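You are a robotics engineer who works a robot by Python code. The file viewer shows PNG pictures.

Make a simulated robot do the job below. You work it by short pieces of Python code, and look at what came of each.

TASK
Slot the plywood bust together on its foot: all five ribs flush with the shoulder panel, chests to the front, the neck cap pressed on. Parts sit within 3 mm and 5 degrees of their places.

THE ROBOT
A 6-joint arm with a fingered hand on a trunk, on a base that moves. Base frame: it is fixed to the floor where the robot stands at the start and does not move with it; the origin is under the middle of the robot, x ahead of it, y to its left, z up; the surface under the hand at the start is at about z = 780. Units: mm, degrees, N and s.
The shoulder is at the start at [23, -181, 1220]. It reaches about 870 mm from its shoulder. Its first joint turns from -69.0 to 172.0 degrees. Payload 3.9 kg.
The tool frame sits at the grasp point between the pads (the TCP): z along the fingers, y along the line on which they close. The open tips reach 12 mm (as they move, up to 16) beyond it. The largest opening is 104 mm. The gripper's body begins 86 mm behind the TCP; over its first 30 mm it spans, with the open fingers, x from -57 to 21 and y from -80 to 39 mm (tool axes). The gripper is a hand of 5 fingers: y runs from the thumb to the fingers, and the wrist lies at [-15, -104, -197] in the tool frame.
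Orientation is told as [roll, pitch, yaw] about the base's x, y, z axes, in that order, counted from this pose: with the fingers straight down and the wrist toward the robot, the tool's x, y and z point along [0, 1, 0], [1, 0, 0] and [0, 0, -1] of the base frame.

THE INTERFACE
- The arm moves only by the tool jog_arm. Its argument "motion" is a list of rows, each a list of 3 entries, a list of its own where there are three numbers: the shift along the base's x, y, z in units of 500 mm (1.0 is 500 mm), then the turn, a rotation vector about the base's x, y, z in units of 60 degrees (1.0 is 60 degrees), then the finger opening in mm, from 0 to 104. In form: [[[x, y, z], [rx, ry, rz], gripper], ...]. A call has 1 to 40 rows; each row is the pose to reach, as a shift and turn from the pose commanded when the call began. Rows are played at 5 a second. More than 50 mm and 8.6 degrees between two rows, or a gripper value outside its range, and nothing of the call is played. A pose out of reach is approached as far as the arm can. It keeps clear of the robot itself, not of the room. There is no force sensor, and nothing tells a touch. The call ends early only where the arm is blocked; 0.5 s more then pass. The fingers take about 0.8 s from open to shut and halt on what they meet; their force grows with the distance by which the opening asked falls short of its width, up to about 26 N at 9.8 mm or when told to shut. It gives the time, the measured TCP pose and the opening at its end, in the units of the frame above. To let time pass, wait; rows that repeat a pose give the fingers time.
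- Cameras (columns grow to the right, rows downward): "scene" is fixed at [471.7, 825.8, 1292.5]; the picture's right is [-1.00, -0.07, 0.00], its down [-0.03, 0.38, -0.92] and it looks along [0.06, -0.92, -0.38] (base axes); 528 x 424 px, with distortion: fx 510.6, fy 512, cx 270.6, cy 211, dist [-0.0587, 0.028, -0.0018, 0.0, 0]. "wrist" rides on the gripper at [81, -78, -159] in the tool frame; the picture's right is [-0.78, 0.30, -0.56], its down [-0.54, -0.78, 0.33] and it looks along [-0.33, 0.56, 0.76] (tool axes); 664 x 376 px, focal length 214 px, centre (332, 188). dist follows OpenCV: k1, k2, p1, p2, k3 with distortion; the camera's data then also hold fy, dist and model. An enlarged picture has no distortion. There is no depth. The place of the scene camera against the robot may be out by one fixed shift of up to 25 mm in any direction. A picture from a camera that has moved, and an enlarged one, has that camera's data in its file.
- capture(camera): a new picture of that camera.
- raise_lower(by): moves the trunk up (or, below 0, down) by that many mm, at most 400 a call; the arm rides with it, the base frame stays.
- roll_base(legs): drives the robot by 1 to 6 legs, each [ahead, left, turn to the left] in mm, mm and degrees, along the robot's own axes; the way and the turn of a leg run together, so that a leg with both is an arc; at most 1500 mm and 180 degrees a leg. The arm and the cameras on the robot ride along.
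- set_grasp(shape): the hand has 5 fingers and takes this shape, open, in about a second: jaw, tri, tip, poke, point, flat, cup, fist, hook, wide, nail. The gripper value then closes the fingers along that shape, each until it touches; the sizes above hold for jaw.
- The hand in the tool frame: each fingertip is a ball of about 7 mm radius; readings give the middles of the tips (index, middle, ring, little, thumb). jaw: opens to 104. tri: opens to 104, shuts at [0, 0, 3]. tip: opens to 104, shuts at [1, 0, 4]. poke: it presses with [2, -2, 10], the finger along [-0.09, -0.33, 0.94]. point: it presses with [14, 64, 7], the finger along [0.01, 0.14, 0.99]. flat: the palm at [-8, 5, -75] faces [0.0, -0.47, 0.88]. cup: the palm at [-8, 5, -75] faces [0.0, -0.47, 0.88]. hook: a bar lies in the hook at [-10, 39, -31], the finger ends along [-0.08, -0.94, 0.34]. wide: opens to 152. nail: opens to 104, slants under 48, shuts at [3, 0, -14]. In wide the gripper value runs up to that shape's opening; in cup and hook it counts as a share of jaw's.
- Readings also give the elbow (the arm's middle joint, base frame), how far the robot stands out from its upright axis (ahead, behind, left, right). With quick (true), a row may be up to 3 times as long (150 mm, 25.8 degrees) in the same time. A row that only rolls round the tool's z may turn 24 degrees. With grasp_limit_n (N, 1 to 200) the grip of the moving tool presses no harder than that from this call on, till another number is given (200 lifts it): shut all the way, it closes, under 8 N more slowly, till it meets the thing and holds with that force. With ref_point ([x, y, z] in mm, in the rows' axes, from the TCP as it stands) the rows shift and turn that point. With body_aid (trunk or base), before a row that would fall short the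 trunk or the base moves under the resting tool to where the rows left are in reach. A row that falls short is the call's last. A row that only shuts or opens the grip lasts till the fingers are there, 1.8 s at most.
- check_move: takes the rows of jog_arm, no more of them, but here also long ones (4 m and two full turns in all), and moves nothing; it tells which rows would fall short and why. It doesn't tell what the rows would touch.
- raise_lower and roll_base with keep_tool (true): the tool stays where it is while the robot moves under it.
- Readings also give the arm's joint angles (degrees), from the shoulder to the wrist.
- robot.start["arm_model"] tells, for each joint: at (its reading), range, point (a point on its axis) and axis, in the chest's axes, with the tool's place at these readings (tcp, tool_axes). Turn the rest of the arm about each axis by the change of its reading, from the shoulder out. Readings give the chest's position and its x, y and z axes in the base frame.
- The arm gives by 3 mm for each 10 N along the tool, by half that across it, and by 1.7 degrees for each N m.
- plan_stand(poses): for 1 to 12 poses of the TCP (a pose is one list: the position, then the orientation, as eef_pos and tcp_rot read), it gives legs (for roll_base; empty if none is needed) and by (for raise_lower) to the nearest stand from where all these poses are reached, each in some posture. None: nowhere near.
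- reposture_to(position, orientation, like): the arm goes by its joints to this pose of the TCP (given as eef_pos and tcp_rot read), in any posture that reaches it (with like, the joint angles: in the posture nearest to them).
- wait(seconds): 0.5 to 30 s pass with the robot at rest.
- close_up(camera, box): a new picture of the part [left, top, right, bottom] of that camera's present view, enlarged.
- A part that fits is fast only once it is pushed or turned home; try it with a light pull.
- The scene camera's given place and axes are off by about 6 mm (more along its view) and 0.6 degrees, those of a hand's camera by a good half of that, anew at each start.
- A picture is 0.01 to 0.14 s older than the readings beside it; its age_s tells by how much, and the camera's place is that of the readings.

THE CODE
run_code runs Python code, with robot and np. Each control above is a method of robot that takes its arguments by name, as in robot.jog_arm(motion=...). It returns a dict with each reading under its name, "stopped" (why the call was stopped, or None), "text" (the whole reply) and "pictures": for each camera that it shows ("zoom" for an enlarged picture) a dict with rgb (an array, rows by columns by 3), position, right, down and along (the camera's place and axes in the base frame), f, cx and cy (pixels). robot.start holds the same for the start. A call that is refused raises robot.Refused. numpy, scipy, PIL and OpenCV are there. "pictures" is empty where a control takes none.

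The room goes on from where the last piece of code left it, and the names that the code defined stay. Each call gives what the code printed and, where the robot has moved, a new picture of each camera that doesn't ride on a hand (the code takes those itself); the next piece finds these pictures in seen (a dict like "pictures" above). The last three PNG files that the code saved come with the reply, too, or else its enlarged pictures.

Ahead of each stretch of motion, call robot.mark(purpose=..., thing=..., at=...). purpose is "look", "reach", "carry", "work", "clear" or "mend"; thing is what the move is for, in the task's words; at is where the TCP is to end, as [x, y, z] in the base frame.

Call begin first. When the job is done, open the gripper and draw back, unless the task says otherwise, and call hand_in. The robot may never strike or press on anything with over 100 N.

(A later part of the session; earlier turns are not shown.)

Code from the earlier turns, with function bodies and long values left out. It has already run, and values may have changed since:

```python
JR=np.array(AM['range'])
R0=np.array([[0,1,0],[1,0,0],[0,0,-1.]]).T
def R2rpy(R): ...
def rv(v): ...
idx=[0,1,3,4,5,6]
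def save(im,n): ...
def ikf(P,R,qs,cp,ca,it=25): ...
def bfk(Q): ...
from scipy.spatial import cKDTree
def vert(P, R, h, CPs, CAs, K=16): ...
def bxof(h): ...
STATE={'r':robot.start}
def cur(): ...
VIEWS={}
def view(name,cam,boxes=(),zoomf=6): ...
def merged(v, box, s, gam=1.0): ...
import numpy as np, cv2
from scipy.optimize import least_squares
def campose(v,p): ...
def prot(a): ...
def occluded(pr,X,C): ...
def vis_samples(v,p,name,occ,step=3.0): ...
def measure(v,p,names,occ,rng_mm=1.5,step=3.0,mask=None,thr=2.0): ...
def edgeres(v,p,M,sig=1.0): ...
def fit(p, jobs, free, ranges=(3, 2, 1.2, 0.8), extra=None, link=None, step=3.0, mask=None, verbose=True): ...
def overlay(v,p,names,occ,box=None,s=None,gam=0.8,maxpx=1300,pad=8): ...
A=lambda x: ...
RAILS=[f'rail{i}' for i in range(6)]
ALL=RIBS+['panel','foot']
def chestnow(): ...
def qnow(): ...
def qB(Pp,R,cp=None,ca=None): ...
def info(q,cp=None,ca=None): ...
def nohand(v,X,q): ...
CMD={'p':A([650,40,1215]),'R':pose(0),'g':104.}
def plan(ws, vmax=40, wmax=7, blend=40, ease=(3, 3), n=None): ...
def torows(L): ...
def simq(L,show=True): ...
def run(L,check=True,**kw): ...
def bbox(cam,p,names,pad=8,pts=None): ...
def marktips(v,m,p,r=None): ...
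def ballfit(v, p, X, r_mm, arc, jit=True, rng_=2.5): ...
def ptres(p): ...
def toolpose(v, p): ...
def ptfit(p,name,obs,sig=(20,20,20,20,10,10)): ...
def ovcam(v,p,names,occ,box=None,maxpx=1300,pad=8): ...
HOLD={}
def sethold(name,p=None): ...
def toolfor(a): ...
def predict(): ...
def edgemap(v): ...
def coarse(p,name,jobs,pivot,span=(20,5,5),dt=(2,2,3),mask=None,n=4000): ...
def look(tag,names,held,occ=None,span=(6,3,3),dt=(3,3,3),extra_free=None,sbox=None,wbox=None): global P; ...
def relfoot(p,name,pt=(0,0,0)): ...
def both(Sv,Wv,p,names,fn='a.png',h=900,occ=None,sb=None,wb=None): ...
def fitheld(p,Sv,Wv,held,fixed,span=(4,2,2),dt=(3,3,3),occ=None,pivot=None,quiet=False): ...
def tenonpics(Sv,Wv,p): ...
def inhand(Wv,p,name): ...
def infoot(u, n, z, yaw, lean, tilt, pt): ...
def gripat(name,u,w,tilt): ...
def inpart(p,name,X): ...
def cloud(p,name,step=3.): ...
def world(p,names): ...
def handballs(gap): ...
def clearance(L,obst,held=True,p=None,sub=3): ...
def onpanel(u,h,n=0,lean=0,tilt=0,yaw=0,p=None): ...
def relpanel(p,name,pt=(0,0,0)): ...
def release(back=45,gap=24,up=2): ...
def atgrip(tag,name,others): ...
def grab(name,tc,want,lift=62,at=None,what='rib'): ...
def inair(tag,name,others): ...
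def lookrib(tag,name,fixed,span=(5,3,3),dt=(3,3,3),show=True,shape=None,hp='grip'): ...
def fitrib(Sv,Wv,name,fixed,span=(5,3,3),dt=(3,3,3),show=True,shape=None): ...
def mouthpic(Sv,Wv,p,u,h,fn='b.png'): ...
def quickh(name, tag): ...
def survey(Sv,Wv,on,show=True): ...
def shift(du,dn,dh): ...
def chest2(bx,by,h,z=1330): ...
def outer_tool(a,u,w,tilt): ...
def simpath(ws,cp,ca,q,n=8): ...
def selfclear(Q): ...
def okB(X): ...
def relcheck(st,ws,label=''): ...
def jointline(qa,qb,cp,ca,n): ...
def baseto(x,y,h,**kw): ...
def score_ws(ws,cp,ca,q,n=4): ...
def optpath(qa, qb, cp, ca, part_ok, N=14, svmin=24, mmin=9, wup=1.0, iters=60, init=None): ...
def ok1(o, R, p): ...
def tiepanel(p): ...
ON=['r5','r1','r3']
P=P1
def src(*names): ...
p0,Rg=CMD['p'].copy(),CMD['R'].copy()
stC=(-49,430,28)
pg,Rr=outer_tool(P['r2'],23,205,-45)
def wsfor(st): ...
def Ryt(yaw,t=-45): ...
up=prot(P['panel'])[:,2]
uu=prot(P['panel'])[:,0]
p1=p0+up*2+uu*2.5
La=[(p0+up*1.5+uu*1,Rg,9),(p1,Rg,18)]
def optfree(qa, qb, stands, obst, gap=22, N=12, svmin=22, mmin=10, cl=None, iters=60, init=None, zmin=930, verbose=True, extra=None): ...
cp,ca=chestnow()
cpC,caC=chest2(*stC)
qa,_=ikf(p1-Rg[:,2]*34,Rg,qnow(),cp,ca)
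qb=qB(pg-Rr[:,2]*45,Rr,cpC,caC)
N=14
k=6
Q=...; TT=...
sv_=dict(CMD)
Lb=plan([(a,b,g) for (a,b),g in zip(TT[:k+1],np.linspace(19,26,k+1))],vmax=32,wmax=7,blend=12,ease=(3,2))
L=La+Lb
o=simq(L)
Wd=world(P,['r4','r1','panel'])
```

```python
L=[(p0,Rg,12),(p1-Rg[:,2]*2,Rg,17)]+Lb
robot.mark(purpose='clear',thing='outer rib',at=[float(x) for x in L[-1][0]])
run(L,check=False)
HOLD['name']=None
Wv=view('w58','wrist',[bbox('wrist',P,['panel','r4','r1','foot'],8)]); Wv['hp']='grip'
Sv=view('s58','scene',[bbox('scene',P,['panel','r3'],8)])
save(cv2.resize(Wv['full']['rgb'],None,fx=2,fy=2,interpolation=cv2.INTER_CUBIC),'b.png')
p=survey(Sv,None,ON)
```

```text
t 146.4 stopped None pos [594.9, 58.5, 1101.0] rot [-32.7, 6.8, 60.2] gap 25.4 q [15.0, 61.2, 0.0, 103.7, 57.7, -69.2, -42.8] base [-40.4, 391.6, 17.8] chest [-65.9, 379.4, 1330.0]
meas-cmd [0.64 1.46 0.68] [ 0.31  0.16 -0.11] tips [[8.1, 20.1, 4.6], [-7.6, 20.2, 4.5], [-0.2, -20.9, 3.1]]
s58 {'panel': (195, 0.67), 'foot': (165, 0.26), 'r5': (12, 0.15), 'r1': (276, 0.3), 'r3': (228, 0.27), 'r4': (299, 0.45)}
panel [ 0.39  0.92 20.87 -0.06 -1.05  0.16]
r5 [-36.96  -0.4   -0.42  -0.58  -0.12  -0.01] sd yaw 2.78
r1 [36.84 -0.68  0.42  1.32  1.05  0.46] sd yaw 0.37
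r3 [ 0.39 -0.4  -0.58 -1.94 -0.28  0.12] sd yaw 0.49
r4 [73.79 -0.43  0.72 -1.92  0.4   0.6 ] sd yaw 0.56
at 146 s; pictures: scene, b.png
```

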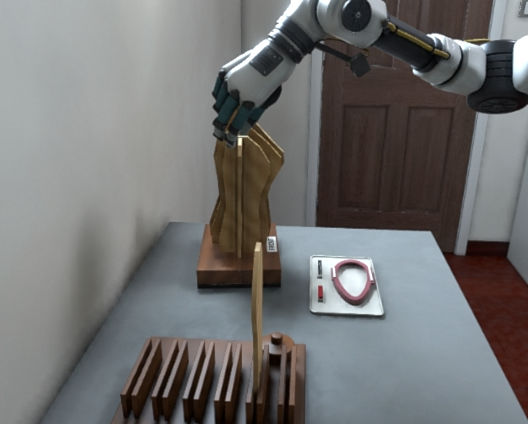

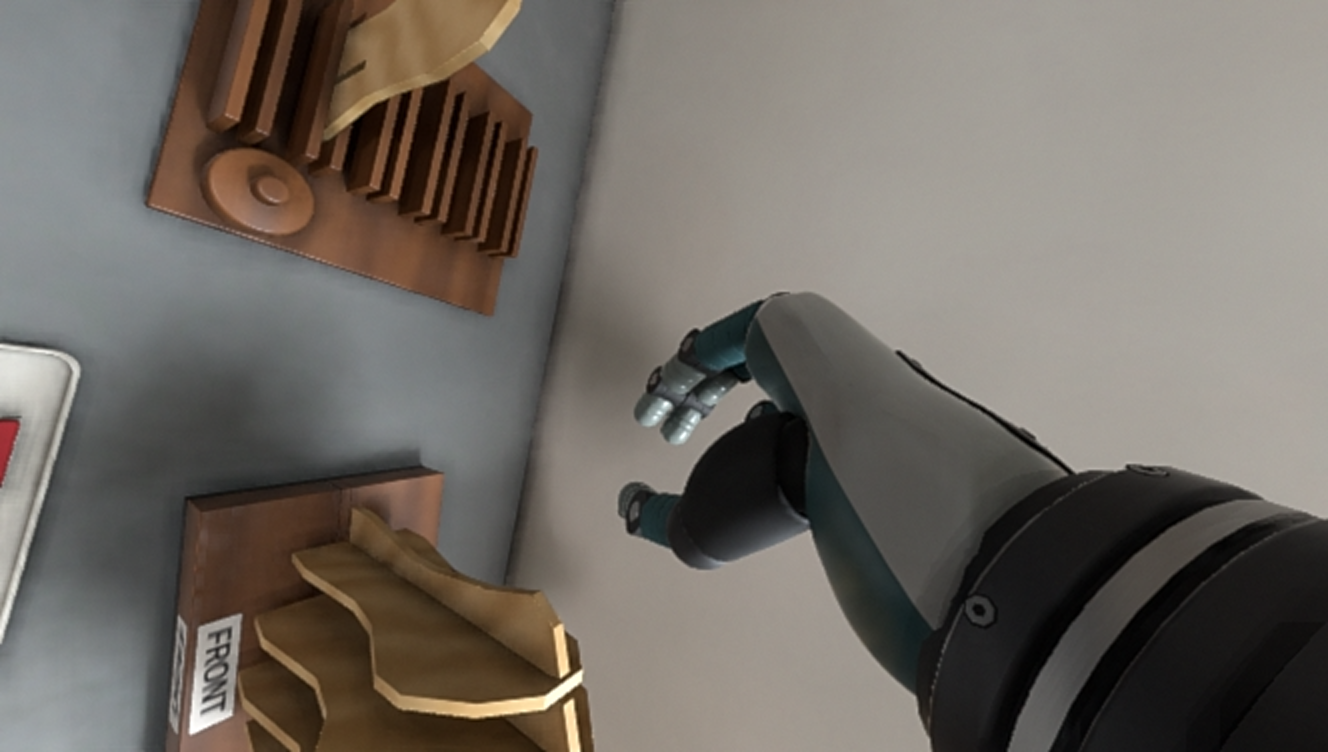

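```python
Wc1=view('w59','wrist',[(70,20,200,135),(130,0,275,160)]); Wc1['hp']='grip'
save(merged(Wc1,(80,50,190,135),9,.75)['rgb'],'a.png')
robot.mark(purpose='reach',thing='last outer rib',at=[float(x) for x in pg])
baseto(*stC)
CMD['p']=cur()[0]-[0.1,1.0,0.4]
Wc2=view('w60','wrist',[bbox('wrist',P,['r2'],8),bbox('wrist',P,[],5,pts=[[520+a,190+b,z] for a in (-40,40) for b in (-40,40) for z in (790,860)])]); Wc2['hp']='grip'
save(cv2.resize(Wc2['full']['rgb'],None,fx=2,fy=2,interpolation=cv2.INTER_CUBIC),'b.png')
```

```text
leg [ 7.03 38.77] 10.2
t 149.4 stopped stopped in leg 1: the robot was blocked (the scanner: something stands in the base's way); the commanded pose is now the measured one pos [601.9, 81.5, 1101.0] rot [-32.8, 6.8, 61.8] gap 25.4 q [14.9, 61.4, 0.0, 103.8, 57.8, -69.2, -42.7] base [-38.7, 399.0, 19.0] chest [-65.9, 385.7, 1330.1]
time: 149.4
eef_pos: [601.9, 81.5, 1101.0]
tcp_rot: [-32.8, 6.8, 61.8]
finger_gap: 25.4
shape: tri
fingertips: [[8.1, 20.1, 4.6], [-7.6, 20.2, 4.5], [-24.8, -7.2, -55.8], [-37.1, -8.3, -61.9], [-0.2, -20.9, 3.1]]
joint angles: [14.9, 61.4, 0.0, 103.8, 57.8, -69.2, -42.7]
elbow: [189.2, -17.9, 1183.5]
trunk travel left (down, up): [-433.0, 24.0]
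robot x, y, heading: [-38.7, 399.0, 19.0]
stands out: [547.0, 298.0, 284.0, 549.0]
chest position: [-65.9, 385.7, 1330.1]
chest axes: [[0.9441, 0.3296, -0.0026], [-0.3296, 0.9441, 0.004], [0.0038, -0.0029, 1.0]]
stopped in leg 1: the robot was blocked (the scanner: something stands in the base's way); the commanded pose is now the measured one
meas-cmd [-0.92  3.69  0.68] [0.26 0.08 0.3 ]
at 149 s; pictures: scene, a.png, b.png
```

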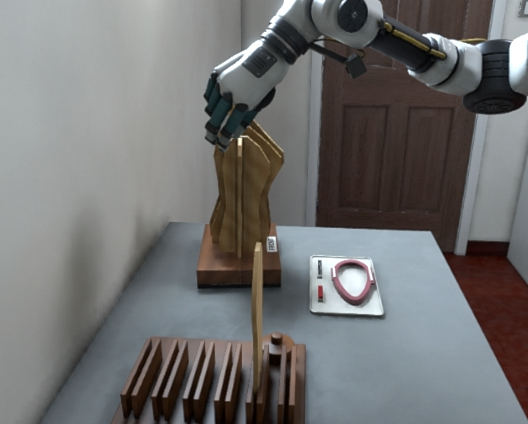

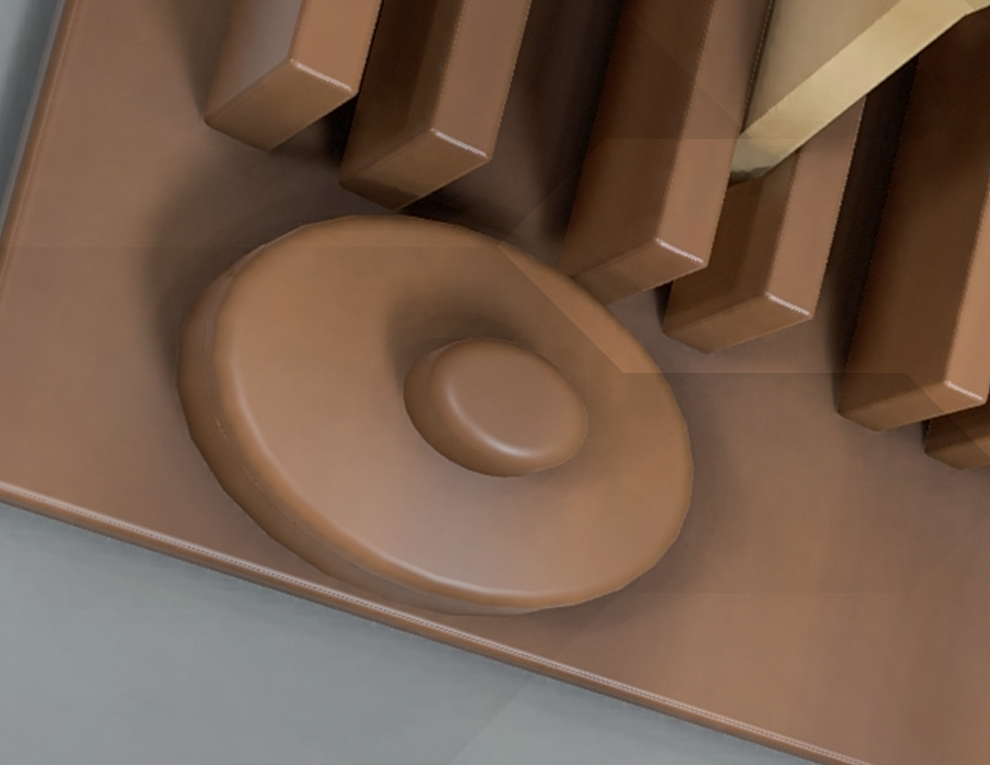

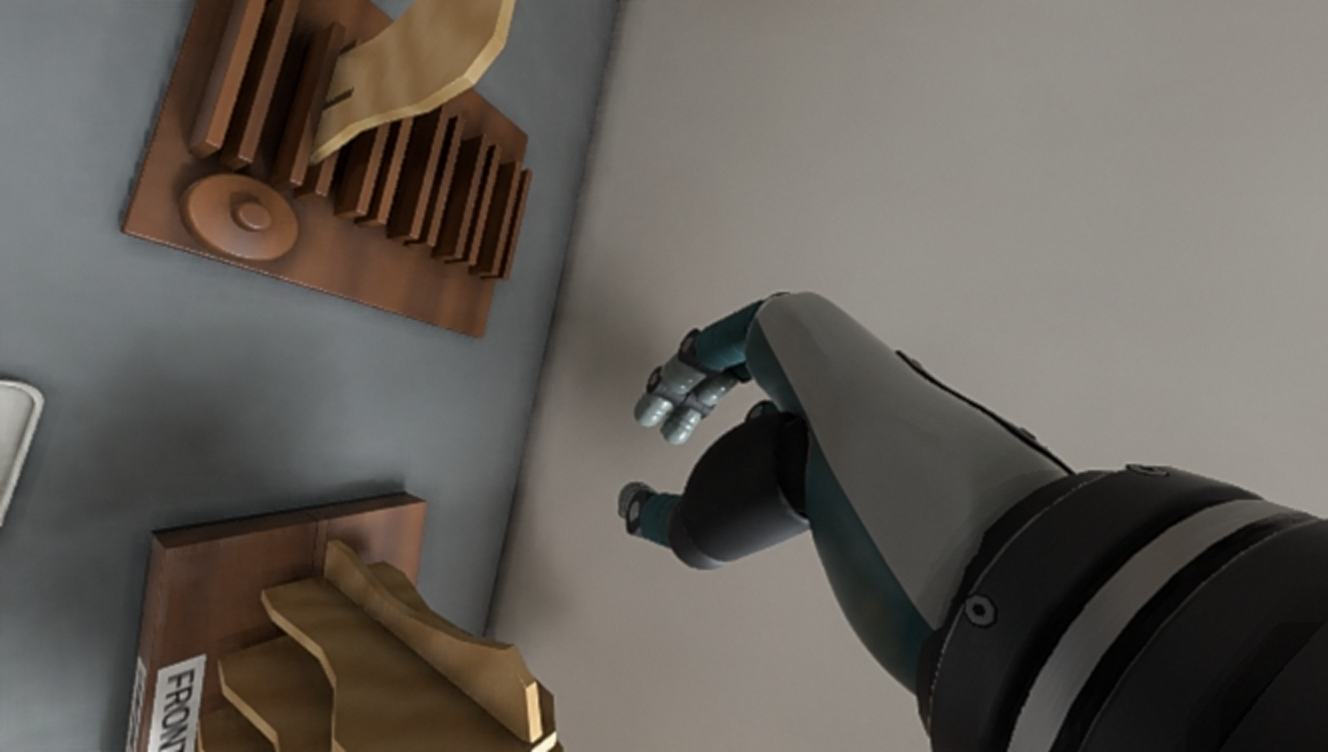

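```python
Pm,Rm=cur(); CMD.update(p=Pm.copy(),R=Rm.copy())
for n,v in VIEWS.items():
    if v['cam']=='wrist':
        print(n,np.round(v['full']['position']),np.round(v['full']['along'],2),v['read'].get('robot x, y, heading'))
print(robot.start['text'][:3000])
```

```text
w0 [ 397. -247. 1223.] [ 0.56 -0.33 -0.76] [-0.5, -1.4, -0.1]
w1 [ 385.  178. 1334.] [ 0.59 -0.27 -0.76] [-34.3, 383.9, 6.2]
w2 [ 575.  120. 1372.] [ 0.55 -0.33 -0.76] [-34.3, 383.9, 6.2]
w3 [ 620.  356. 1268.] [ 0.56 -0.33 -0.76] [-34.3, 383.9, 6.2]
w4 [ 624.  358. 1324.] [ 0.56 -0.33 -0.76] [-34.3, 383.9, 6.2]
w5 [ 631.  150. 1331.] [ 0.56 -0.33 -0.76] [-34.3, 383.9, 6.2]
w6 [ 552.  -47. 1311.] [ 0.52 -0.32 -0.79] [-34.3, 383.9, 6.2]
w7 [ 552.  -52. 1308.] [ 0.51 -0.31 -0.8 ] [-34.3, 383.9, 6.2]
w8 [ 543.  -21. 1304.] [ 0.52 -0.36 -0.78] [-34.3, 383.9, 6.2]
w9 [ 540.  -26. 1304.] [ 0.52 -0.36 -0.78] [-34.3, 383.9, 6.2]
w10 [ 543.  -29. 1302.] [ 0.52 -0.36 -0.78] [-34.3, 383.9, 6.2]
w11 [ 543.  -29. 1302.] [ 0.52 -0.36 -0.78] [-34.3, 383.9, 6.2]
w12 [ 544.  -29. 1291.] [ 0.52 -0.36 -0.78] [-34.3, 383.9, 6.2]
w13 [ 554.  -49. 1275.] [ 0.51 -0.33 -0.8 ] [-34.2, 383.9, 6.2]
w14 [ 553.  -47. 1274.] [ 0.51 -0.33 -0.8 ] [-34.3, 383.9, 6.2]
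w16 [ 582.  229. 1189.] [ 0.55  0.17 -0.81] [-34.3, 383.9, 6.2]
w17 [ 582.  224. 1251.] [ 0.55  0.17 -0.81] [-34.3, 383.9, 6.2]
w18 [ 569.  -86. 1489.] [ 0.2  -0.57 -0.8 ] [-34.3, 383.9, 6.2]
w19 [ 569.  -88. 1380.] [ 0.21 -0.58 -0.79] [-34.3, 383.9, 6.2]
w20 [ 571.  -81. 1326.] [ 0.19 -0.61 -0.77] [-34.3, 383.9, 6.2]
w21 [ 571.  -78. 1234.] [ 0.19 -0.61 -0.77] [-34.3, 383.9, 6.2]
w22 [ 422.  225. 1191.] [ 0.55  0.17 -0.82] [-34.3, 383.9, 6.2]
w23 [ 426.  224. 1252.] [ 0.55  0.16 -0.82] [-34.3, 383.9, 6.2]
w24 [ 550.  -17. 1490.] [ 0.26 -0.54 -0.8 ] [-34.3, 383.9, 6.2]
w25 [ 535.  -21. 1353.] [ 0.29 -0.54 -0.79] [-34.4, 383.9, 6.1]
w26 [ 535.  -21. 1353.] [ 0.29 -0.54 -0.79] [-34.4, 383.9, 6.1]
w27 [ 536.  -22. 1370.] [ 0.29 -0.54 -0.79] [-34.3, 383.9, 6.2]
w28 [ 542.  -33. 1375.] [ 0.33 -0.48 -0.81] [-34.3, 383.9, 6.2]
w29 [ 542.  -30. 1354.] [ 0.32 -0.48 -0.81] [-34.3, 383.9, 6.2]
w30 [ 545.  -31. 1268.] [ 0.32 -0.49 -0.81] [-34.3, 383.9, 6.2]
w33 [ 542.  -29. 1126.] [ 0.33 -0.48 -0.81] [-34.3, 383.9, 6.2]
w34 [ 454.  -41. 1157.] [ 0.33 -0.48 -0.81] [-34.3, 383.9, 6.2]
w35 [ 502.  226. 1199.] [ 0.55  0.17 -0.82] [-34.3, 383.9, 6.2]
w36 [ 506.  224. 1262.] [ 0.55  0.17 -0.82] [-34.3, 383.9, 6.2]
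w37 [ 550.  -51. 1541.] [ 0.25 -0.56 -0.79] [-34.3, 383.9, 6.2]
w38 [ 554.  -53. 1535.] [ 0.23 -0.56 -0.8 ] [-34.3, 383.9, 6.2]
w40 [ 555.  -54. 1442.] [ 0.23 -0.56 -0.8 ] [-34.3, 383.9, 6.2]
w42 [ 552.  -53. 1359.] [ 0.26 -0.55 -0.79] [-34.3, 383.9, 6.2]
w44 [ 545.  -56. 1298.] [ 0.3  -0.54 -0.79] [-34.3, 383.9, 6.2]
w45 [ 548.  -54. 1248.] [ 0.29 -0.55 -0.79] [-34.2, 383.9, 6.2]
w46 [ 498.  126. 1306.] [ 0.37 -0.47 -0.8 ] [-34.3, 383.9, 6.2]
w47 [ 540.  467. 1054.] [ 0.56 -0.77 -0.31] [-40.4, 391.6, 17.8]
w48 [ 543.  468. 1112.] [ 0.56 -0.77 -0.31] [-40.4, 391.6, 17.8]
w49 [ 417. -158. 1325.] [ 0.71  0.66 -0.23] [-40.4, 391.6, 17.8]
w50 [ 417. -167. 1323.] [ 0.69  0.68 -0.24] [-40.4, 391.6, 17.8]
w52 [ 419. -166. 1245.] [ 0.69  0.68 -0.24] [-40.4, 391.6, 17.8]
w54 [ 418. -166. 1177.] [ 0.7   0.68 -0.23] [-40.4, 391.6, 17.8]
w56 [ 418. -166. 1113.] [ 0.7   0.68 -0.23] [-40.4, 391.6, 17.8]
w57 [ 417. -165. 1086.] [ 0.7   0.68 -0.23] [-40.4, 391.6, 17.8]
w58 [ 428.   76. 1200.] [ 0.85  0.09 -0.52] [-40.4, 391.6, 17.8]
w59 [ 428.   76. 1200.] [ 0.85  0.09 -0.52] [-40.4, 391.6, 17.8]
w60 [ 436.   95. 1200.] [ 0.85  0.11 -0.52] [-38.7, 399.0, 19.0]
time: 0.0
eef_pos: [474.7, -327.2, 1064.9]
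tcp_rot: [0.1, 0.1, 0.0]
finger_gap: 103.5
shape: jaw
fingertips: [[6.1, 57.7, 3.3], [-11.3, 59.0, 4.0], [-27.9, 58.3, -0.2], [-42.9, 56.9, -19.1], [0.0, -59.3, 2.2]]
joint angles: [-13.7, 124.8, 0.0, 128.4, 64.5, -32.9, 70.3]
elbow: [104.8, -453.4, 1391.5]
trunk travel left (down, up): [-325.0, 132.0]
robot x, y, heading: [-0.5, -1.4, -0.1]
stands out: [551.0, 284.0, 284.0, 539.0]
chest position: [-17.4, -4.5, 1220.8]
chest axes: [[0.9988, 0.0002, -0.0482], [0.0, 1.0, 0.0035], [0.0482, -0.0034, 0.9988]]
at 149 s; pictures: none, as the robot has not moved
```

```python
ims=[VIEWS[n]['full']['rgb'] for n in ('w1','w23','w36','w47','w49','w24')]
save(np.vstack([np.hstack(ims[i:i+2]) for i in (0,2,4)]),'a.png')
```

```text
at 149 s; pictures: a.png
```

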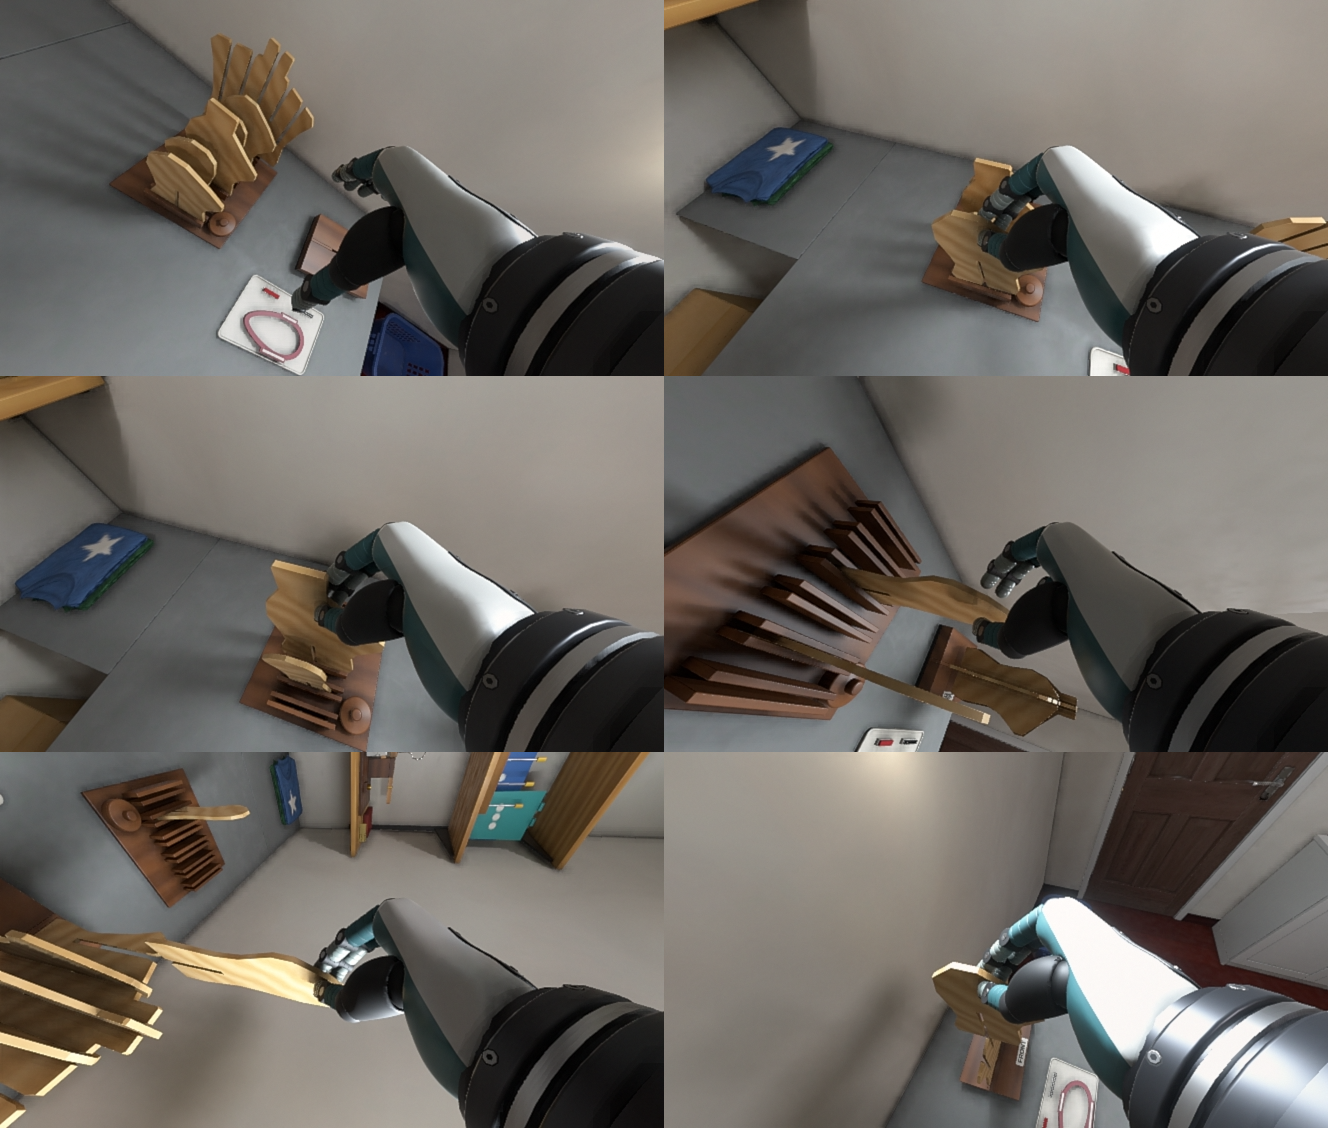

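```python
ims=[cv2.resize(np.clip((VIEWS[n]['full']['rgb'][200:376,0:200]/255.)**.7*255,0,255).astype(np.uint8),None,fx=4,fy=4,interpolation=cv2.INTER_CUBIC) for n in ('w22','w23','w35','w36')]
save(np.vstack([np.hstack(ims[i:i+2]) for i in (0,2)]),'a.png')
def ray(v,u,w):
    C,Rm=campose(v,P); c=v['full']; d=Rm@A([(u-c['cx'])/c['f'],(w-c['cy'])/c['f'],1]); return C,d
def onz(v,u,w,z):
    C,d=ray(v,u,w); return C+d*(z-C[2])/d[2]
v=VIEWS['w23']
print('table edge',onz(v,135,259,780),onz(v,97,300,780),onz(v,22,375,780),'side table',onz(v,13,215,780),onz(v,138,119,780),onz(v,232,141,780))
for z in (0,200,300,400,450): print(z,onz(v,33,289,z).round(),onz(v,97,299,z).round(),onz(v,0,335,z).round(),onz(v,22,375,z).round(),onz(VIEWS['w36'],4,321,z).round())
```

```text
table edge [437.63 670.5  780.  ] [352.31 676.95 780.  ] [230.93 694.51 780.  ] side table [ 434.44 1040.39  780.  ] [ 825.98 1049.59  780.  ] [827.03 677.61 780.  ]
0 [ 171. 1803.    0.] [ 235. 1436.    0.] [ -20. 1737.    0.] [ -91. 1479.    0.] [  87. 1796.    0.]
200 [ 212. 1550.  200.] [ 266. 1242.  200.] [  51. 1494.  200.] [  -9. 1278.  200.] [ 154. 1547.  200.]
300 [ 232. 1423.  300.] [ 281. 1145.  300.] [  87. 1373.  300.] [  33. 1177.  300.] [ 187. 1422.  300.]
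400 [ 253. 1297.  400.] [ 296. 1048.  400.] [ 123. 1252.  400.] [  74. 1077.  400.] [ 220. 1298.  400.]
450 [ 263. 1234.  450.] [304. 999. 450.] [ 140. 1191.  450.] [  95. 1026.  450.] [ 237. 1235.  450.]
at 149 s; pictures: a.png
```

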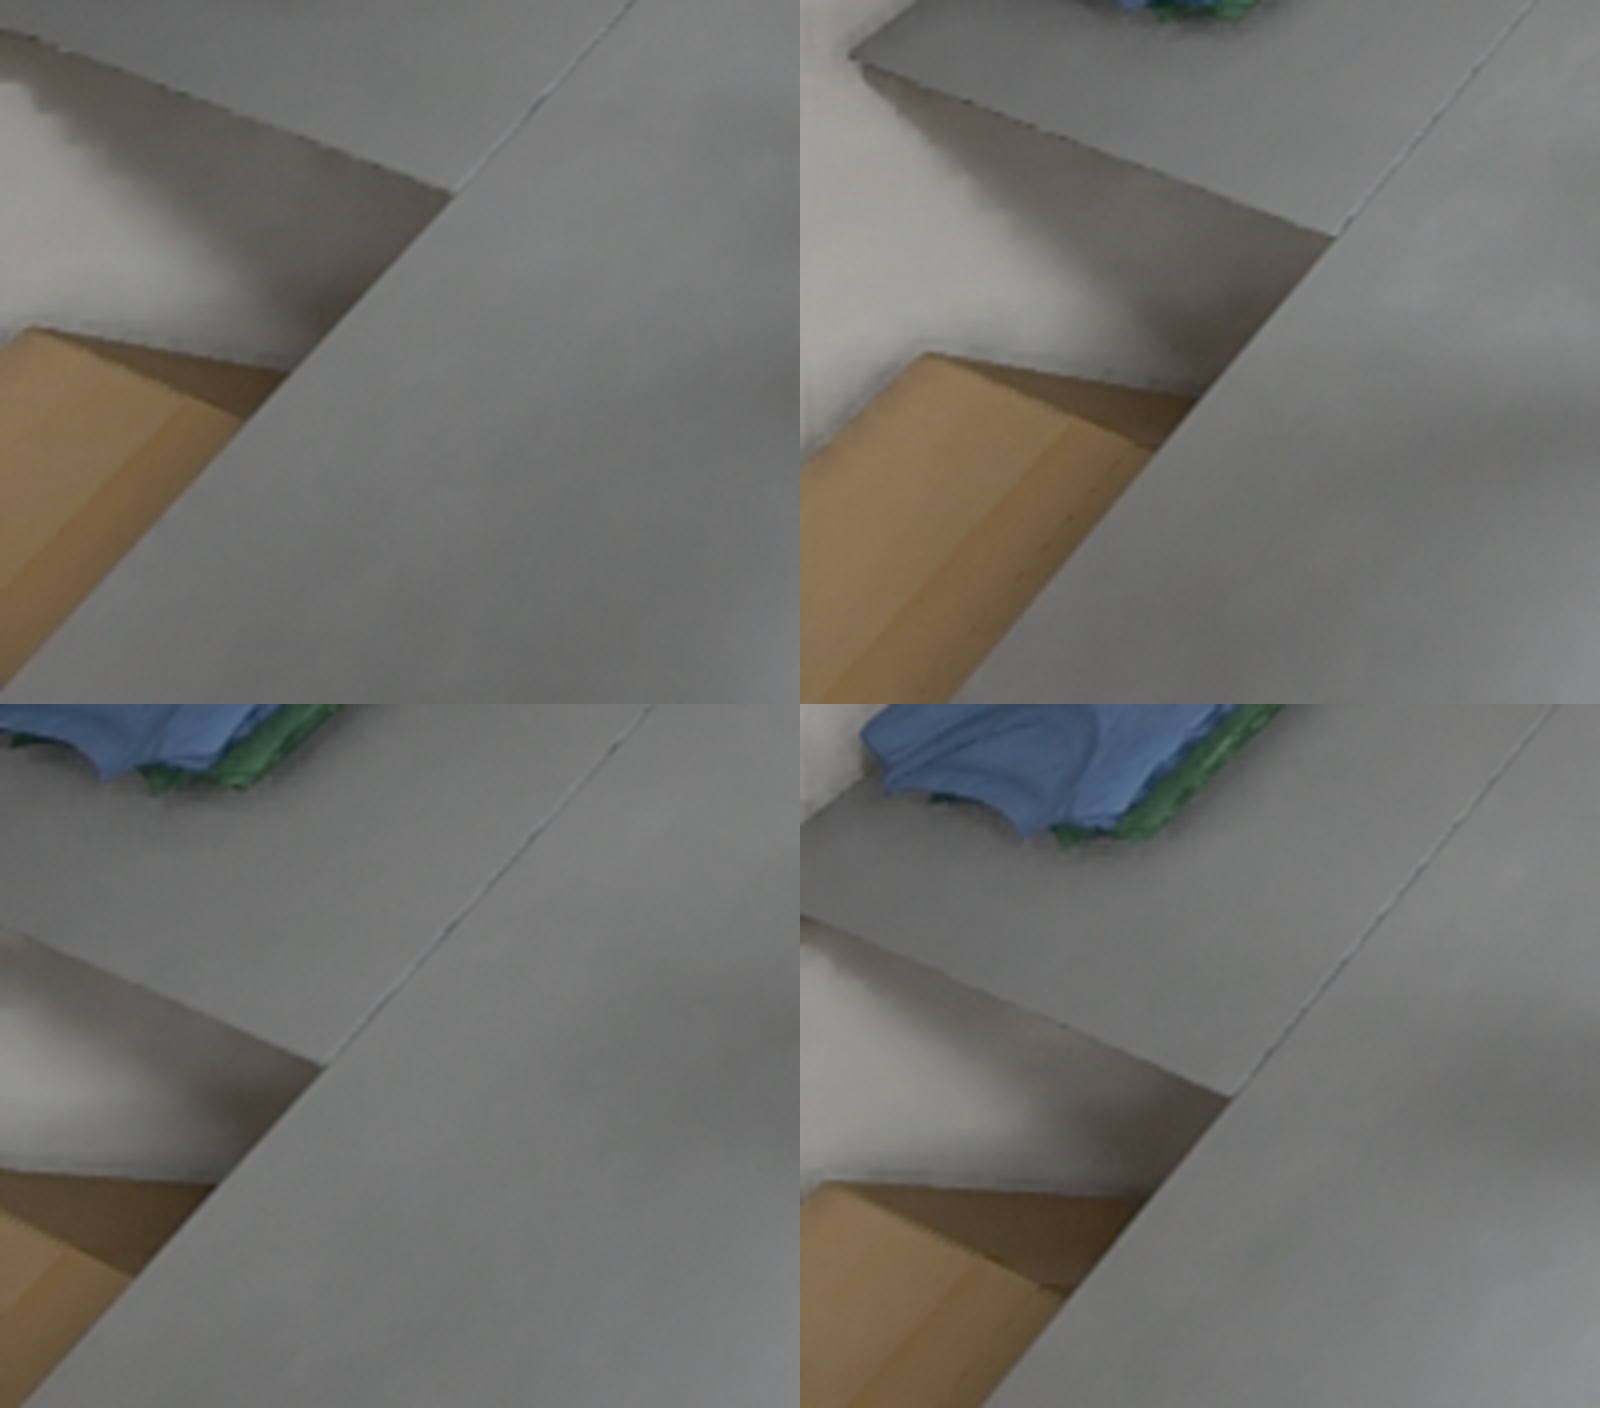

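```python
sts=[(x,y,h) for x in (-45,-60,-80,-100,-120) for y in (385,350,300,250,200) for h in range(10,50,4) if x<=bxof(h)-8]
CC=[chest2(*s) for s in sts]; CPs=A([c[0] for c in CC]); CAs=A([c[1] for c in CC])
def sc2(X,thr=-25):
    sc=selfclear(X[0].reshape(-1,7)).reshape(X[2].shape)
    S=np.where((X[3]<0)&(X[0][...,1]<95)&(sc>thr)&(X[0][...,4]<150),X[2],-1); j=S.argmax(1); i=np.arange(len(S)); return S[i,j],sc[i,j],X[0][i,j]
s1,c1,q1=sc2(vert(pg,Rr,62,CPs,CAs)); s2,c2,q2=sc2(vert(pg-Rr[:,2]*40,Rr,5,CPs,CAs))
pf,Rf=outer_tool(onpanel(-72,0),23.3,206.5,-45)
X=vert(pf,Rf,245,CPs,CAs); s3,c3,q3=sc2(X)
sc=np.minimum(s1,s2)
for i in np.argsort(-sc)[:200]:
    if sc[i]>11: print(sts[i],round(sc[i]),round(c1[i]),round(c2[i]),q1[i][idx].round(0),'far',round(s3[i]))
```

```text
(-120, 385, 34) 24 34 32 [ 28.   7.  75. -46. -85.  12.] far -1
(-120, 350, 34) 24 26 29 [ 32.   3.  70. -50. -85.  14.] far -1
(-120, 385, 30) 23 22 24 [ 31.   3.  70. -50. -82.  11.] far -1
(-120, 300, 38) 22 30 37 [ 34.   3.  66. -52. -87.  17.] far -1
(-100, 350, 34) 22 11 13 [ 29.   2.  75. -51. -86.  12.] far -1
(-100, 385, 34) 22 21 18 [ 25.   6.  80. -47. -87.  11.] far -1
(-100, 385, 30) 21 7 8 [ 28.   2.  76. -51. -84.  10.] far -1
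(-120, 350, 38) 21 38 37 [ 29.   8.  74. -47. -88.  14.] far -1
(-100, 300, 38) 21 15 21 [ 31.   1.  71. -53. -89.  16.] far -1
(-120, 250, 42) 21 39 48 [ 37.   3.  61. -53. -89.  21.] far -1
(-80, 350, 34) 21 -4 -3 [ 26.   1.  79. -53. -88.  11.] far -1
(-80, 385, 34) 20 9 3 [ 23.   5.  84. -48. -88.  10.] far -1
(-120, 385, 38) 20 52 46 [ 25.  12.  79. -42. -88.  13.] far -1
(-80, 385, 30) 20 -8 -8 [ 25.   0.  80. -52. -85.   8.] far -1
(-120, 200, 42) 19 51 67 [ 43.  -2.  49. -57. -88.  27.] far -1
(-120, 200, 46) 19 52 64 [ 40.   3.  54. -53. -90.  26.] far -1
(-100, 350, 38) 19 25 23 [ 26.   7.  79. -48. -90.  13.] far -1
(-80, 300, 38) 19 -1 6 [ 28.  -0.  76. -55. -90.  15.] far -1
(-120, 300, 42) 19 40 43 [ 31.   7.  70. -48. -90.  17.] far -1
(-120, 350, 30) 19 19 25 [ 34.  -1.  65. -54. -82.  14.] far -1
(-120, 250, 38) 19 36 48 [ 40.  -2.  56. -56. -86.  22.] far -1
(-120, 300, 34) 19 25 34 [ 37.  -2.  61. -55. -84.  17.] far -1
(-60, 385, 34) 19 -4 -12 [ 20.   4.  88. -50. -90.   9.] far -1
(-60, 350, 34) 19 -20 -19 [ 23.  -1.  84. -54. -89.  10.] far -1
(-100, 250, 42) 19 24 33 [ 34.   1.  66. -54. -91.  20.] far -1
(-120, 385, 26) 18 15 21 [ 34.  -2.  66. -53. -79.  11.] far -1
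(-60, 385, 30) 18 -24 -25 [ 22.  -1.  85. -53. -86.   7.] far -1
(-60, 300, 38) 18 -17 -11 [ 25.  -2.  80. -56. -91.  14.] far -1
(-100, 385, 38) 18 42 33 [ 22.  11.  83. -43. -90.  12.] far -1
(-100, 200, 42) 18 35 50 [ 40.  -3.  55. -58. -90.  25.] far -1
(-100, 350, 30) 18 2 9 [ 31.  -2.  71. -55. -83.  12.] far -1
(-80, 350, 38) 18 13 8 [ 23.   6.  83. -49. -91.  12.] far -1
(-120, 250, 46) 18 47 52 [ 34.   7.  65. -49. -92.  21.] far -1
(-120, 350, 42) 18 56 51 [ 25.  13.  78. -42. -91.  15.] far -1
(-100, 250, 38) 17 20 32 [ 36.  -3.  61. -57. -88.  20.] far -1
(-100, 300, 34) 17 9 19 [ 33.  -3.  67. -56. -86.  16.] far -1
(-100, 300, 42) 17 27 29 [ 28.   6.  75. -50. -92.  16.] far -1
(-100, 200, 46) 17 37 48 [ 37.   1.  60. -55. -92.  24.] far -1
(-80, 250, 42) 17 8 18 [ 31.  -1.  71. -56. -92.  19.] far -1
(-100, 385, 26) 17 -1 4 [ 31.  -3.  71. -54. -81.   9.] far -1
(-120, 385, 42) 16 75 65 [ 21.  18.  83. -38. -92.  15.] far -1
(-60, 350, 38) 16 0 -7 [ 20.   4.  87. -51. -92.  11.] far -1
(-80, 385, 38) 16 32 21 [ 19.  10.  88. -44. -92.  11.] far -1
(-80, 200, 42) 16 19 34 [ 37.  -5.  60. -59. -92.  24.] far -1
(-80, 350, 30) 16 -14 -7 [ 28.  -4.  76. -56. -85.  11.] far -1
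(-60, 250, 42) 16 -8 2 [ 28.  -2.  75. -58. -94.  18.] far -1
(-120, 300, 46) 16 56 54 [ 27.  12.  74. -44. -93.  18.] far -1
(-80, 300, 42) 16 13 14 [ 25.   5.  79. -51. -93.  15.] far -1
(-80, 250, 38) 16 4 17 [ 33.  -5.  66. -59. -90.  19.] far -1
(-100, 250, 46) 16 33 38 [ 31.   6.  70. -51. -94.  20.] far -1
(-80, 300, 34) 16 -8 3 [ 30.  -5.  72. -58. -87.  15.] far -1
(-80, 200, 46) 16 21 34 [ 35.  -1.  64. -56. -94.  23.] far -1
(-120, 200, 38) 16 55 76 [ 47.  -5.  43. -59. -85.  29.] far -1
(-100, 350, 42) 15 46 38 [ 22.  12.  83. -44. -93.  15.] far -1
(-80, 385, 26) 15 -18 -12 [ 28.  -4.  77. -55. -82.   8.] far -1
(-120, 350, 26) 15 17 26 [ 37.  -5.  61. -57. -79.  14.] far -1
(-120, 250, 34) 15 37 52 [ 42.  -6.  51. -59. -84.  23.] far -1
(-120, 300, 30) 15 25 36 [ 39.  -6.  56. -58. -82.  18.] far -1
(-60, 385, 38) 15 23 8 [ 17.   9.  92. -46. -93.  11.] far -1
(-60, 300, 42) 14 -2 -2 [ 23.   3.  84. -53. -95.  14.] far -1
(-60, 200, 42) 14 3 20 [ 34.  -6.  64. -61. -93.  22.] far -1
(-60, 200, 46) 14 6 19 [ 32.  -2.  69. -58. -96.  22.] far -1
(-120, 385, 22) 14 13 21 [ 36.  -6.  61. -56. -76.  11.] far -1
(-100, 385, 42) 14 69 55 [ 18.  17.  87. -39. -94.  15.] far -1
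(-80, 250, 46) 14 18 24 [ 28.   4.  75. -52. -95.  19.] far -1
(-100, 200, 38) 14 37 56 [ 43.  -7.  49. -60. -87.  26.] far -1
(-60, 250, 38) 14 -13 2 [ 31.  -7.  71. -61. -91.  18.] far -1
(-60, 300, 34) 14 -25 -13 [ 28.  -6.  76. -60. -88.  13.] far -1
(-120, 350, 46) 14 77 70 [ 21.  19.  82. -38. -95.  18.] far -1
(-80, 350, 42) 14 36 26 [ 20.  11.  87. -45. -95.  14.] far -1
(-100, 300, 46) 14 44 41 [ 25.  11.  79. -45. -95.  17.] far -1
(-100, 350, 26) 13 0 10 [ 33.  -6.  66. -58. -81.  12.] far -1
(-100, 250, 34) 13 20 35 [ 39.  -7.  57. -60. -86.  21.] far -1
(-100, 300, 30) 13 8 20 [ 36.  -7.  62. -59. -83.  16.] far -1
(-60, 250, 46) 13 3 8 [ 26.   2.  79. -54. -97.  18.] far -1
(-100, 385, 22) 13 -4 5 [ 33.  -7.  67. -57. -78.   9.] far -1
(-120, 385, 46) 12 87 82 [ 17.  24.  87. -32. -95.  18.] far -1
(-60, 350, 42) 12 25 12 [ 17.   9.  91. -46. -96.  13.] far -1
(-80, 200, 38) 12 21 38 [ 40.  -9.  55. -62. -89.  25.] far -1
(-80, 385, 42) 12 62 45 [ 16.  16.  92. -40. -96.  14.] far -1
(-80, 300, 46) 12 32 28 [ 22.  10.  83. -47. -97.  17.] far -1
(-120, 200, 34) 12 64 90 [ 50.  -9.  36. -62. -83.  31.] far -1
(-80, 350, 26) 12 -18 -6 [ 30.  -8.  72. -59. -82.  11.] far -1
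(-80, 250, 34) 12 4 19 [ 36.  -9.  62. -62. -87.  19.] far -1
(-100, 350, 46) 12 72 60 [ 19.  18.  86. -39. -97.  17.] far -1
(-80, 300, 30) 12 -9 5 [ 32.  -9.  67. -61. -84.  15.] far -1
(-120, 250, 30) 11 42 61 [ 45.  -9.  45. -62. -81.  25.] far -1
(-120, 350, 22) 11 19 30 [ 39.  -9.  56. -60. -77.  15.] far -1
(-80, 385, 22) 11 -21 -11 [ 30.  -9.  73. -58. -79.   8.] far -1
(-120, 300, 26) 11 28 42 [ 42.  -9.  51. -61. -79.  20.] far -1
at 149 s; pictures: none, as the robot has not moved
```

```python
stC=(-85,365,29)
cpC,caC=chest2(*stC)
print([info(qB(a,b,cpC,caC),cpC,caC) for a,b in wsfor(stC)[-3:]])
c0,a0=chest2(*STATE['r']['robot x, y, heading']); M=caC@a0.T
relcheck(stC,[(A([590,270,1080.]),Ryt(35,-40)),(pg-Rr[:,2]*50,Rr),(pg,Rr),(pg+[0,0,62],Rr)])
robot.mark(purpose='reach',thing='last outer rib',at=[float(x) for x in pg])
baseto(*stC)
```

```text
['[ 33.  -7.  74. -58. -87.   8.] m16 sv100 elb[ 172.  343. 1073.]', '[ 28.  -3.  76. -55. -84.  10.] m20 sv100 elb[ 164.  312. 1054.]', '[ 32.  -3.  81. -55. -90.   2.] m20 sv107 elb[ 180.  323. 1069.]']
 (-85, 365, 29) every row is in reach | 
leg [-56.2  -12.24] 10.0
t 151.0 stopped None pos [601.1, 160.6, 1101.7] rot [-32.8, 6.8, 71.8] gap 25.2 q [14.9, 61.4, 0.0, 103.8, 57.8, -69.1, -42.7] base [-84.4, 364.7, 29.3] chest [-110.2, 345.6, 1328.5]
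meas-cmd [-1.55 -6.26  0.7 ] [-0.  -0.  -0.3]
at 151 s; pictures: scene
```

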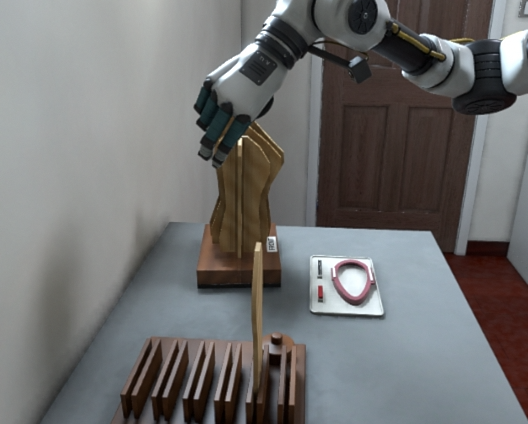

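```python
Pm,Rm=cur(); CMD.update(p=Pm-[0.1,1.0,0.4],R=Rm.copy())
Wc3=view('w61','wrist',[bbox('wrist',P,['r2'],8),bbox('wrist',P,[],5,pts=[[520+a,190+b,z] for a in (-40,40) for b in (-40,40) for z in (790,860)])]); Wc3['hp']='grip'
save(cv2.resize(Wc3['full']['rgb'],None,fx=2,fy=2,interpolation=cv2.INTER_CUBIC),'b.png')
cp,ca=chestnow(); qa,_=ikf(CMD['p'],CMD['R'],qnow(),cp,ca); qb=qB(pg-Rr[:,2]*42,Rr)
Q,TT=optfree(qa,qb,[(cp,ca)]*10,['r4','panel','r2'],N=9,cl=[0]+[42]*7+[34,0],zmin=1025)
L=plan([(a,b,26) for a,b in TT[1:]]+[(pg,Rr,26)],vmax=36,wmax=7.5,blend=22,ease=(2,4))
o=simq(L); clearance(L,['r2'],held=False)
Wd=world(P,['r2'])
for l in L:
    B=handballs(l[2]); Bw=B[:,:3]@l[1].T+l[0]
    print(l[0].round(0),R2rpy(l[1]).round(0),round(l[2]),{n:round(float((t.query(Bw)[0]-B[:,3]).min()),1) for n,t in Wd.items()})
```

```text
[ 15.  62. 103.  59. -69. -44.] [ 601.  160. 1101.] [-33.   7.  72.] sv 42 cl 115
[ 18.  51. 105.  44. -76. -38.] [ 599.  180. 1097.] [-34.   7.  65.] sv 53 cl 102
[ 22.  41. 106.  28. -82. -34.] [ 595.  201. 1093.] [-36.   7.  57.] sv 63 cl 91
[ 24.  31. 106.  13. -87. -31.] [ 589.  221. 1089.] [-37.   6.  49.] sv 73 cl 80
[ 27.  21. 104.  -1. -89. -28.] [ 582.  241. 1086.] [-38.   5.  40.] sv 84 cl 71
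[ 29.  13. 100. -15. -90. -25.] [ 574.  260. 1082.] [-38.   4.  32.] sv 94 cl 60
[ 31.   6.  95. -28. -89. -20.] [ 565.  280. 1076.] [-39.   4.  24.] sv 102 cl 52
[ 32.   1.  89. -39. -88. -13.] [ 556.  298. 1066.] [-41.   3.  15.] sv 106 cl 42
[ 33.  -3.  82. -49. -87.  -3.] [ 547.  314. 1049.] [-43.   2.   7.] sv 106 cl 33
[ 33.  -6.  74. -58. -86.   8.] [ 539.  326. 1025.] [-45.  -0.   0.] sv 100 cl 25
rows 14 err 0.0 margin 17 sv 46 dq 14 end [ 29.  -3.  75. -55. -84.  10.]
{('hand', 'r2'): (8.8, 13)}
[ 600.  167. 1100.] [-33.   7.  69.] 26 {'r2': 109.8}
[ 599.  181. 1097.] [-34.   7.  64.] 26 {'r2': 101.4}
[ 595.  199. 1093.] [-36.   7.  57.] 26 {'r2': 91.5}
[ 590.  217. 1090.] [-37.   6.  50.] 26 {'r2': 81.7}
[ 584.  235. 1087.] [-37.   5.  43.] 26 {'r2': 73.6}
[ 577.  252. 1084.] [-38.   5.  35.] 26 {'r2': 65.2}
[ 570.  269. 1079.] [-39.   4.  28.] 26 {'r2': 55.7}
[ 562.  286. 1073.] [-40.   4.  21.] 26 {'r2': 47.8}
[ 554.  302. 1062.] [-41.   3.  14.] 26 {'r2': 38.4}
[ 546.  316. 1046.] [-43.   2.   7.] 26 {'r2': 32.2}
[ 540.  324. 1027.] [-45.   0.   1.] 26 {'r2': 25.6}
[ 539.  311. 1010.] [-45.  -0.   0.] 26 {'r2': 10.7}
[ 539.  301. 1000.] [-45.  -0.   0.] 26 {'r2': 8.8}
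[539. 296. 995.] [-45.  -0.   0.] 26 {'r2': 8.9}
at 151 s; pictures: b.png
```

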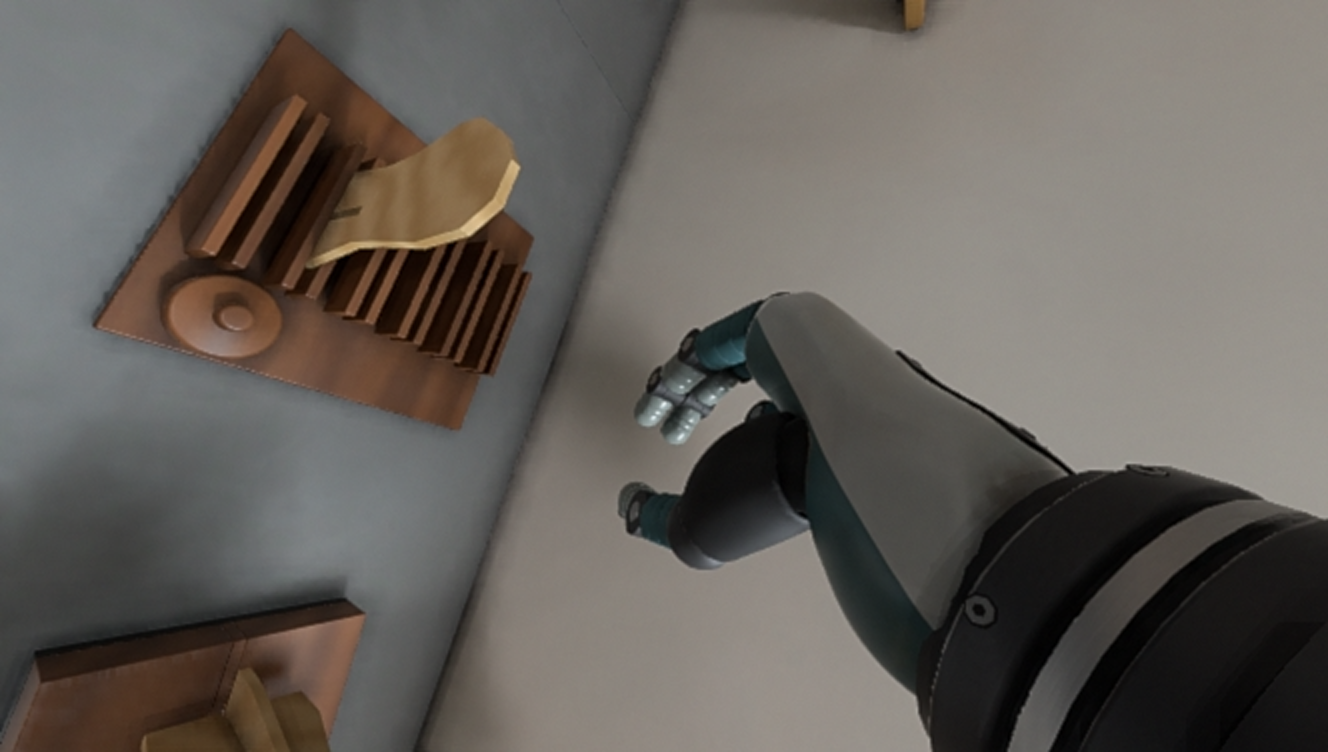

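```python
p=dict(P); p['j_w61']=np.zeros(6)
p,sd=fit(p,[(Wc3,['r2'],ALL+RAILS)],{'j_w61':A([2,2,2,.2,.2,.2])},ranges=(5,4,3,2,1),mask=nohand); print('jit',p['j_w61'])
tp,tR=toolpose(Wc3,p); print('tool by picture - reading',tp-cur()[0])
assert np.linalg.norm(tp-cur()[0])<5
P['j_w61']=p['j_w61']
robot.mark(purpose='reach',thing='last outer rib',at=[float(x) for x in pg])
run(L)
Wv,p,tc=atgrip('62','r2',[])
```

```text
w61 {'r2': (243, 0.28)}
jit [ 0.32  3.85  1.54 -0.05 -0.29 -0.01]
tool by picture - reading [0.82 3.75 2.37]
rows 14 err 0.0 margin 17 sv 46 dq 14 end [ 29.  -3.  75. -55. -84.  10.]
t 154.6 stopped None pos [540.6, 299.0, 995.7] rot [-45.2, -0.2, 0.3] gap 25.2 q [28.6, -2.9, 0.0, 75.5, -55.4, -84.0, 9.8] base [-84.3, 364.7, 29.3] chest [-110.1, 349.5, 1329.2]
meas-cmd [1.44 2.58 0.27] [-0.11 -0.07 -0.13] tips [[8.1, 20.1, 4.6], [-7.6, 20.2, 4.5], [-0.2, -20.9, 3.1]]
w62 {'r2': (184, 0.2)}
jit [ 0.13 -0.    1.97 -0.13 -0.13 -0.1 ]
tcp in rib [ 25.3   -1.41 207.8 ] [array([ 27.65, -21.55, 198.88]), array([ 16.67, -21.56, 210.1 ]), array([ 23.04,  19.5 , 205.69])]
at 155 s; pictures: scene, a.png
```

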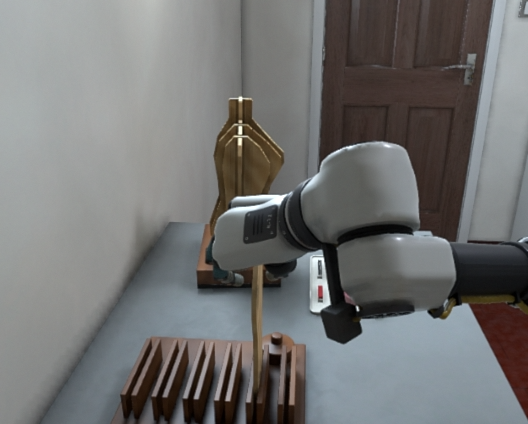

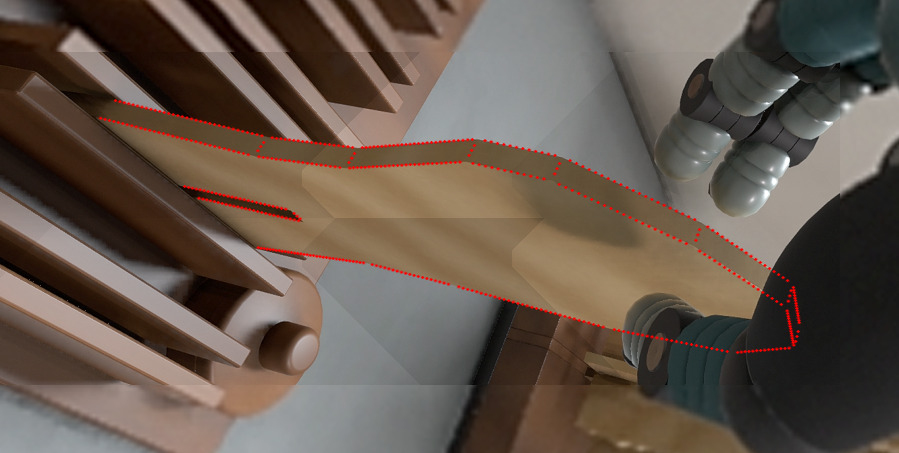

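```python
P['j_w62']=p['j_w62']
pf,Rf=outer_tool(onpanel(-72,0),24.3,207.2,-45)
grab('r2',tc,(24.3,-2.2,207.2),at=pf,what='last outer rib')
Sv,Wv,p=inair('63','r2',[])
```

```text
shift [ 0.8  -0.99 -0.6 ]
t 156.3 stopped None pos [540.8, 297.8, 995.1] rot [-45.2, -0.2, 0.3] gap 3.3 q [28.6, -2.7, 0.0, 75.6, -55.2, -84.0, 9.7] base [-84.3, 364.7, 29.3] chest [-110.1, 349.5, 1329.2]
meas-cmd [0.84 2.38 0.27] [-0.11 -0.07 -0.13] tips [[9.5, 6.7, 4.1], [-8.7, 6.4, 3.4], [-0.4, -9.5, 2.4]]
rows 6 err 0.0 margin 21 sv 100 dq 2 end [ 33.  -2.  81. -54. -90.   2.]
t 157.9 stopped None pos [540.7, 298.2, 1056.9] rot [-45.1, -0.2, 0.4] gap 4.3 q [32.6, -3.0, 0.0, 81.3, -55.0, -89.8, 1.8] base [-84.3, 364.7, 29.3] chest [-109.9, 349.5, 1329.2]
meas-cmd [0.74 2.78 0.07] [-0.01 -0.07 -0.03] tips [[7.9, 7.5, 3.3], [-9.6, 7.2, 3.3], [0.7, -9.1, 1.9]]
coarse [-1.44  0.53 -2.16  0.19 -0.82 -1.2 ] 0.353
s63 {'r2': (291, 0.19)}
w63 {'r2': (267, 0.22)}
[539.8  273.1  852.47  90.43  -0.13   0.09] -> [537.64 280.4  849.88  89.01   0.44  -2.34] [0.08 0.77 0.61 0.04 0.02 0.14]
tips in rib [array([ 29.29,  -8.5 , 198.75]), array([ 17.45,  -8.31, 211.64]), array([ 25.05,   8.08, 204.78])]
at 158 s; pictures: scene, a.png
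```

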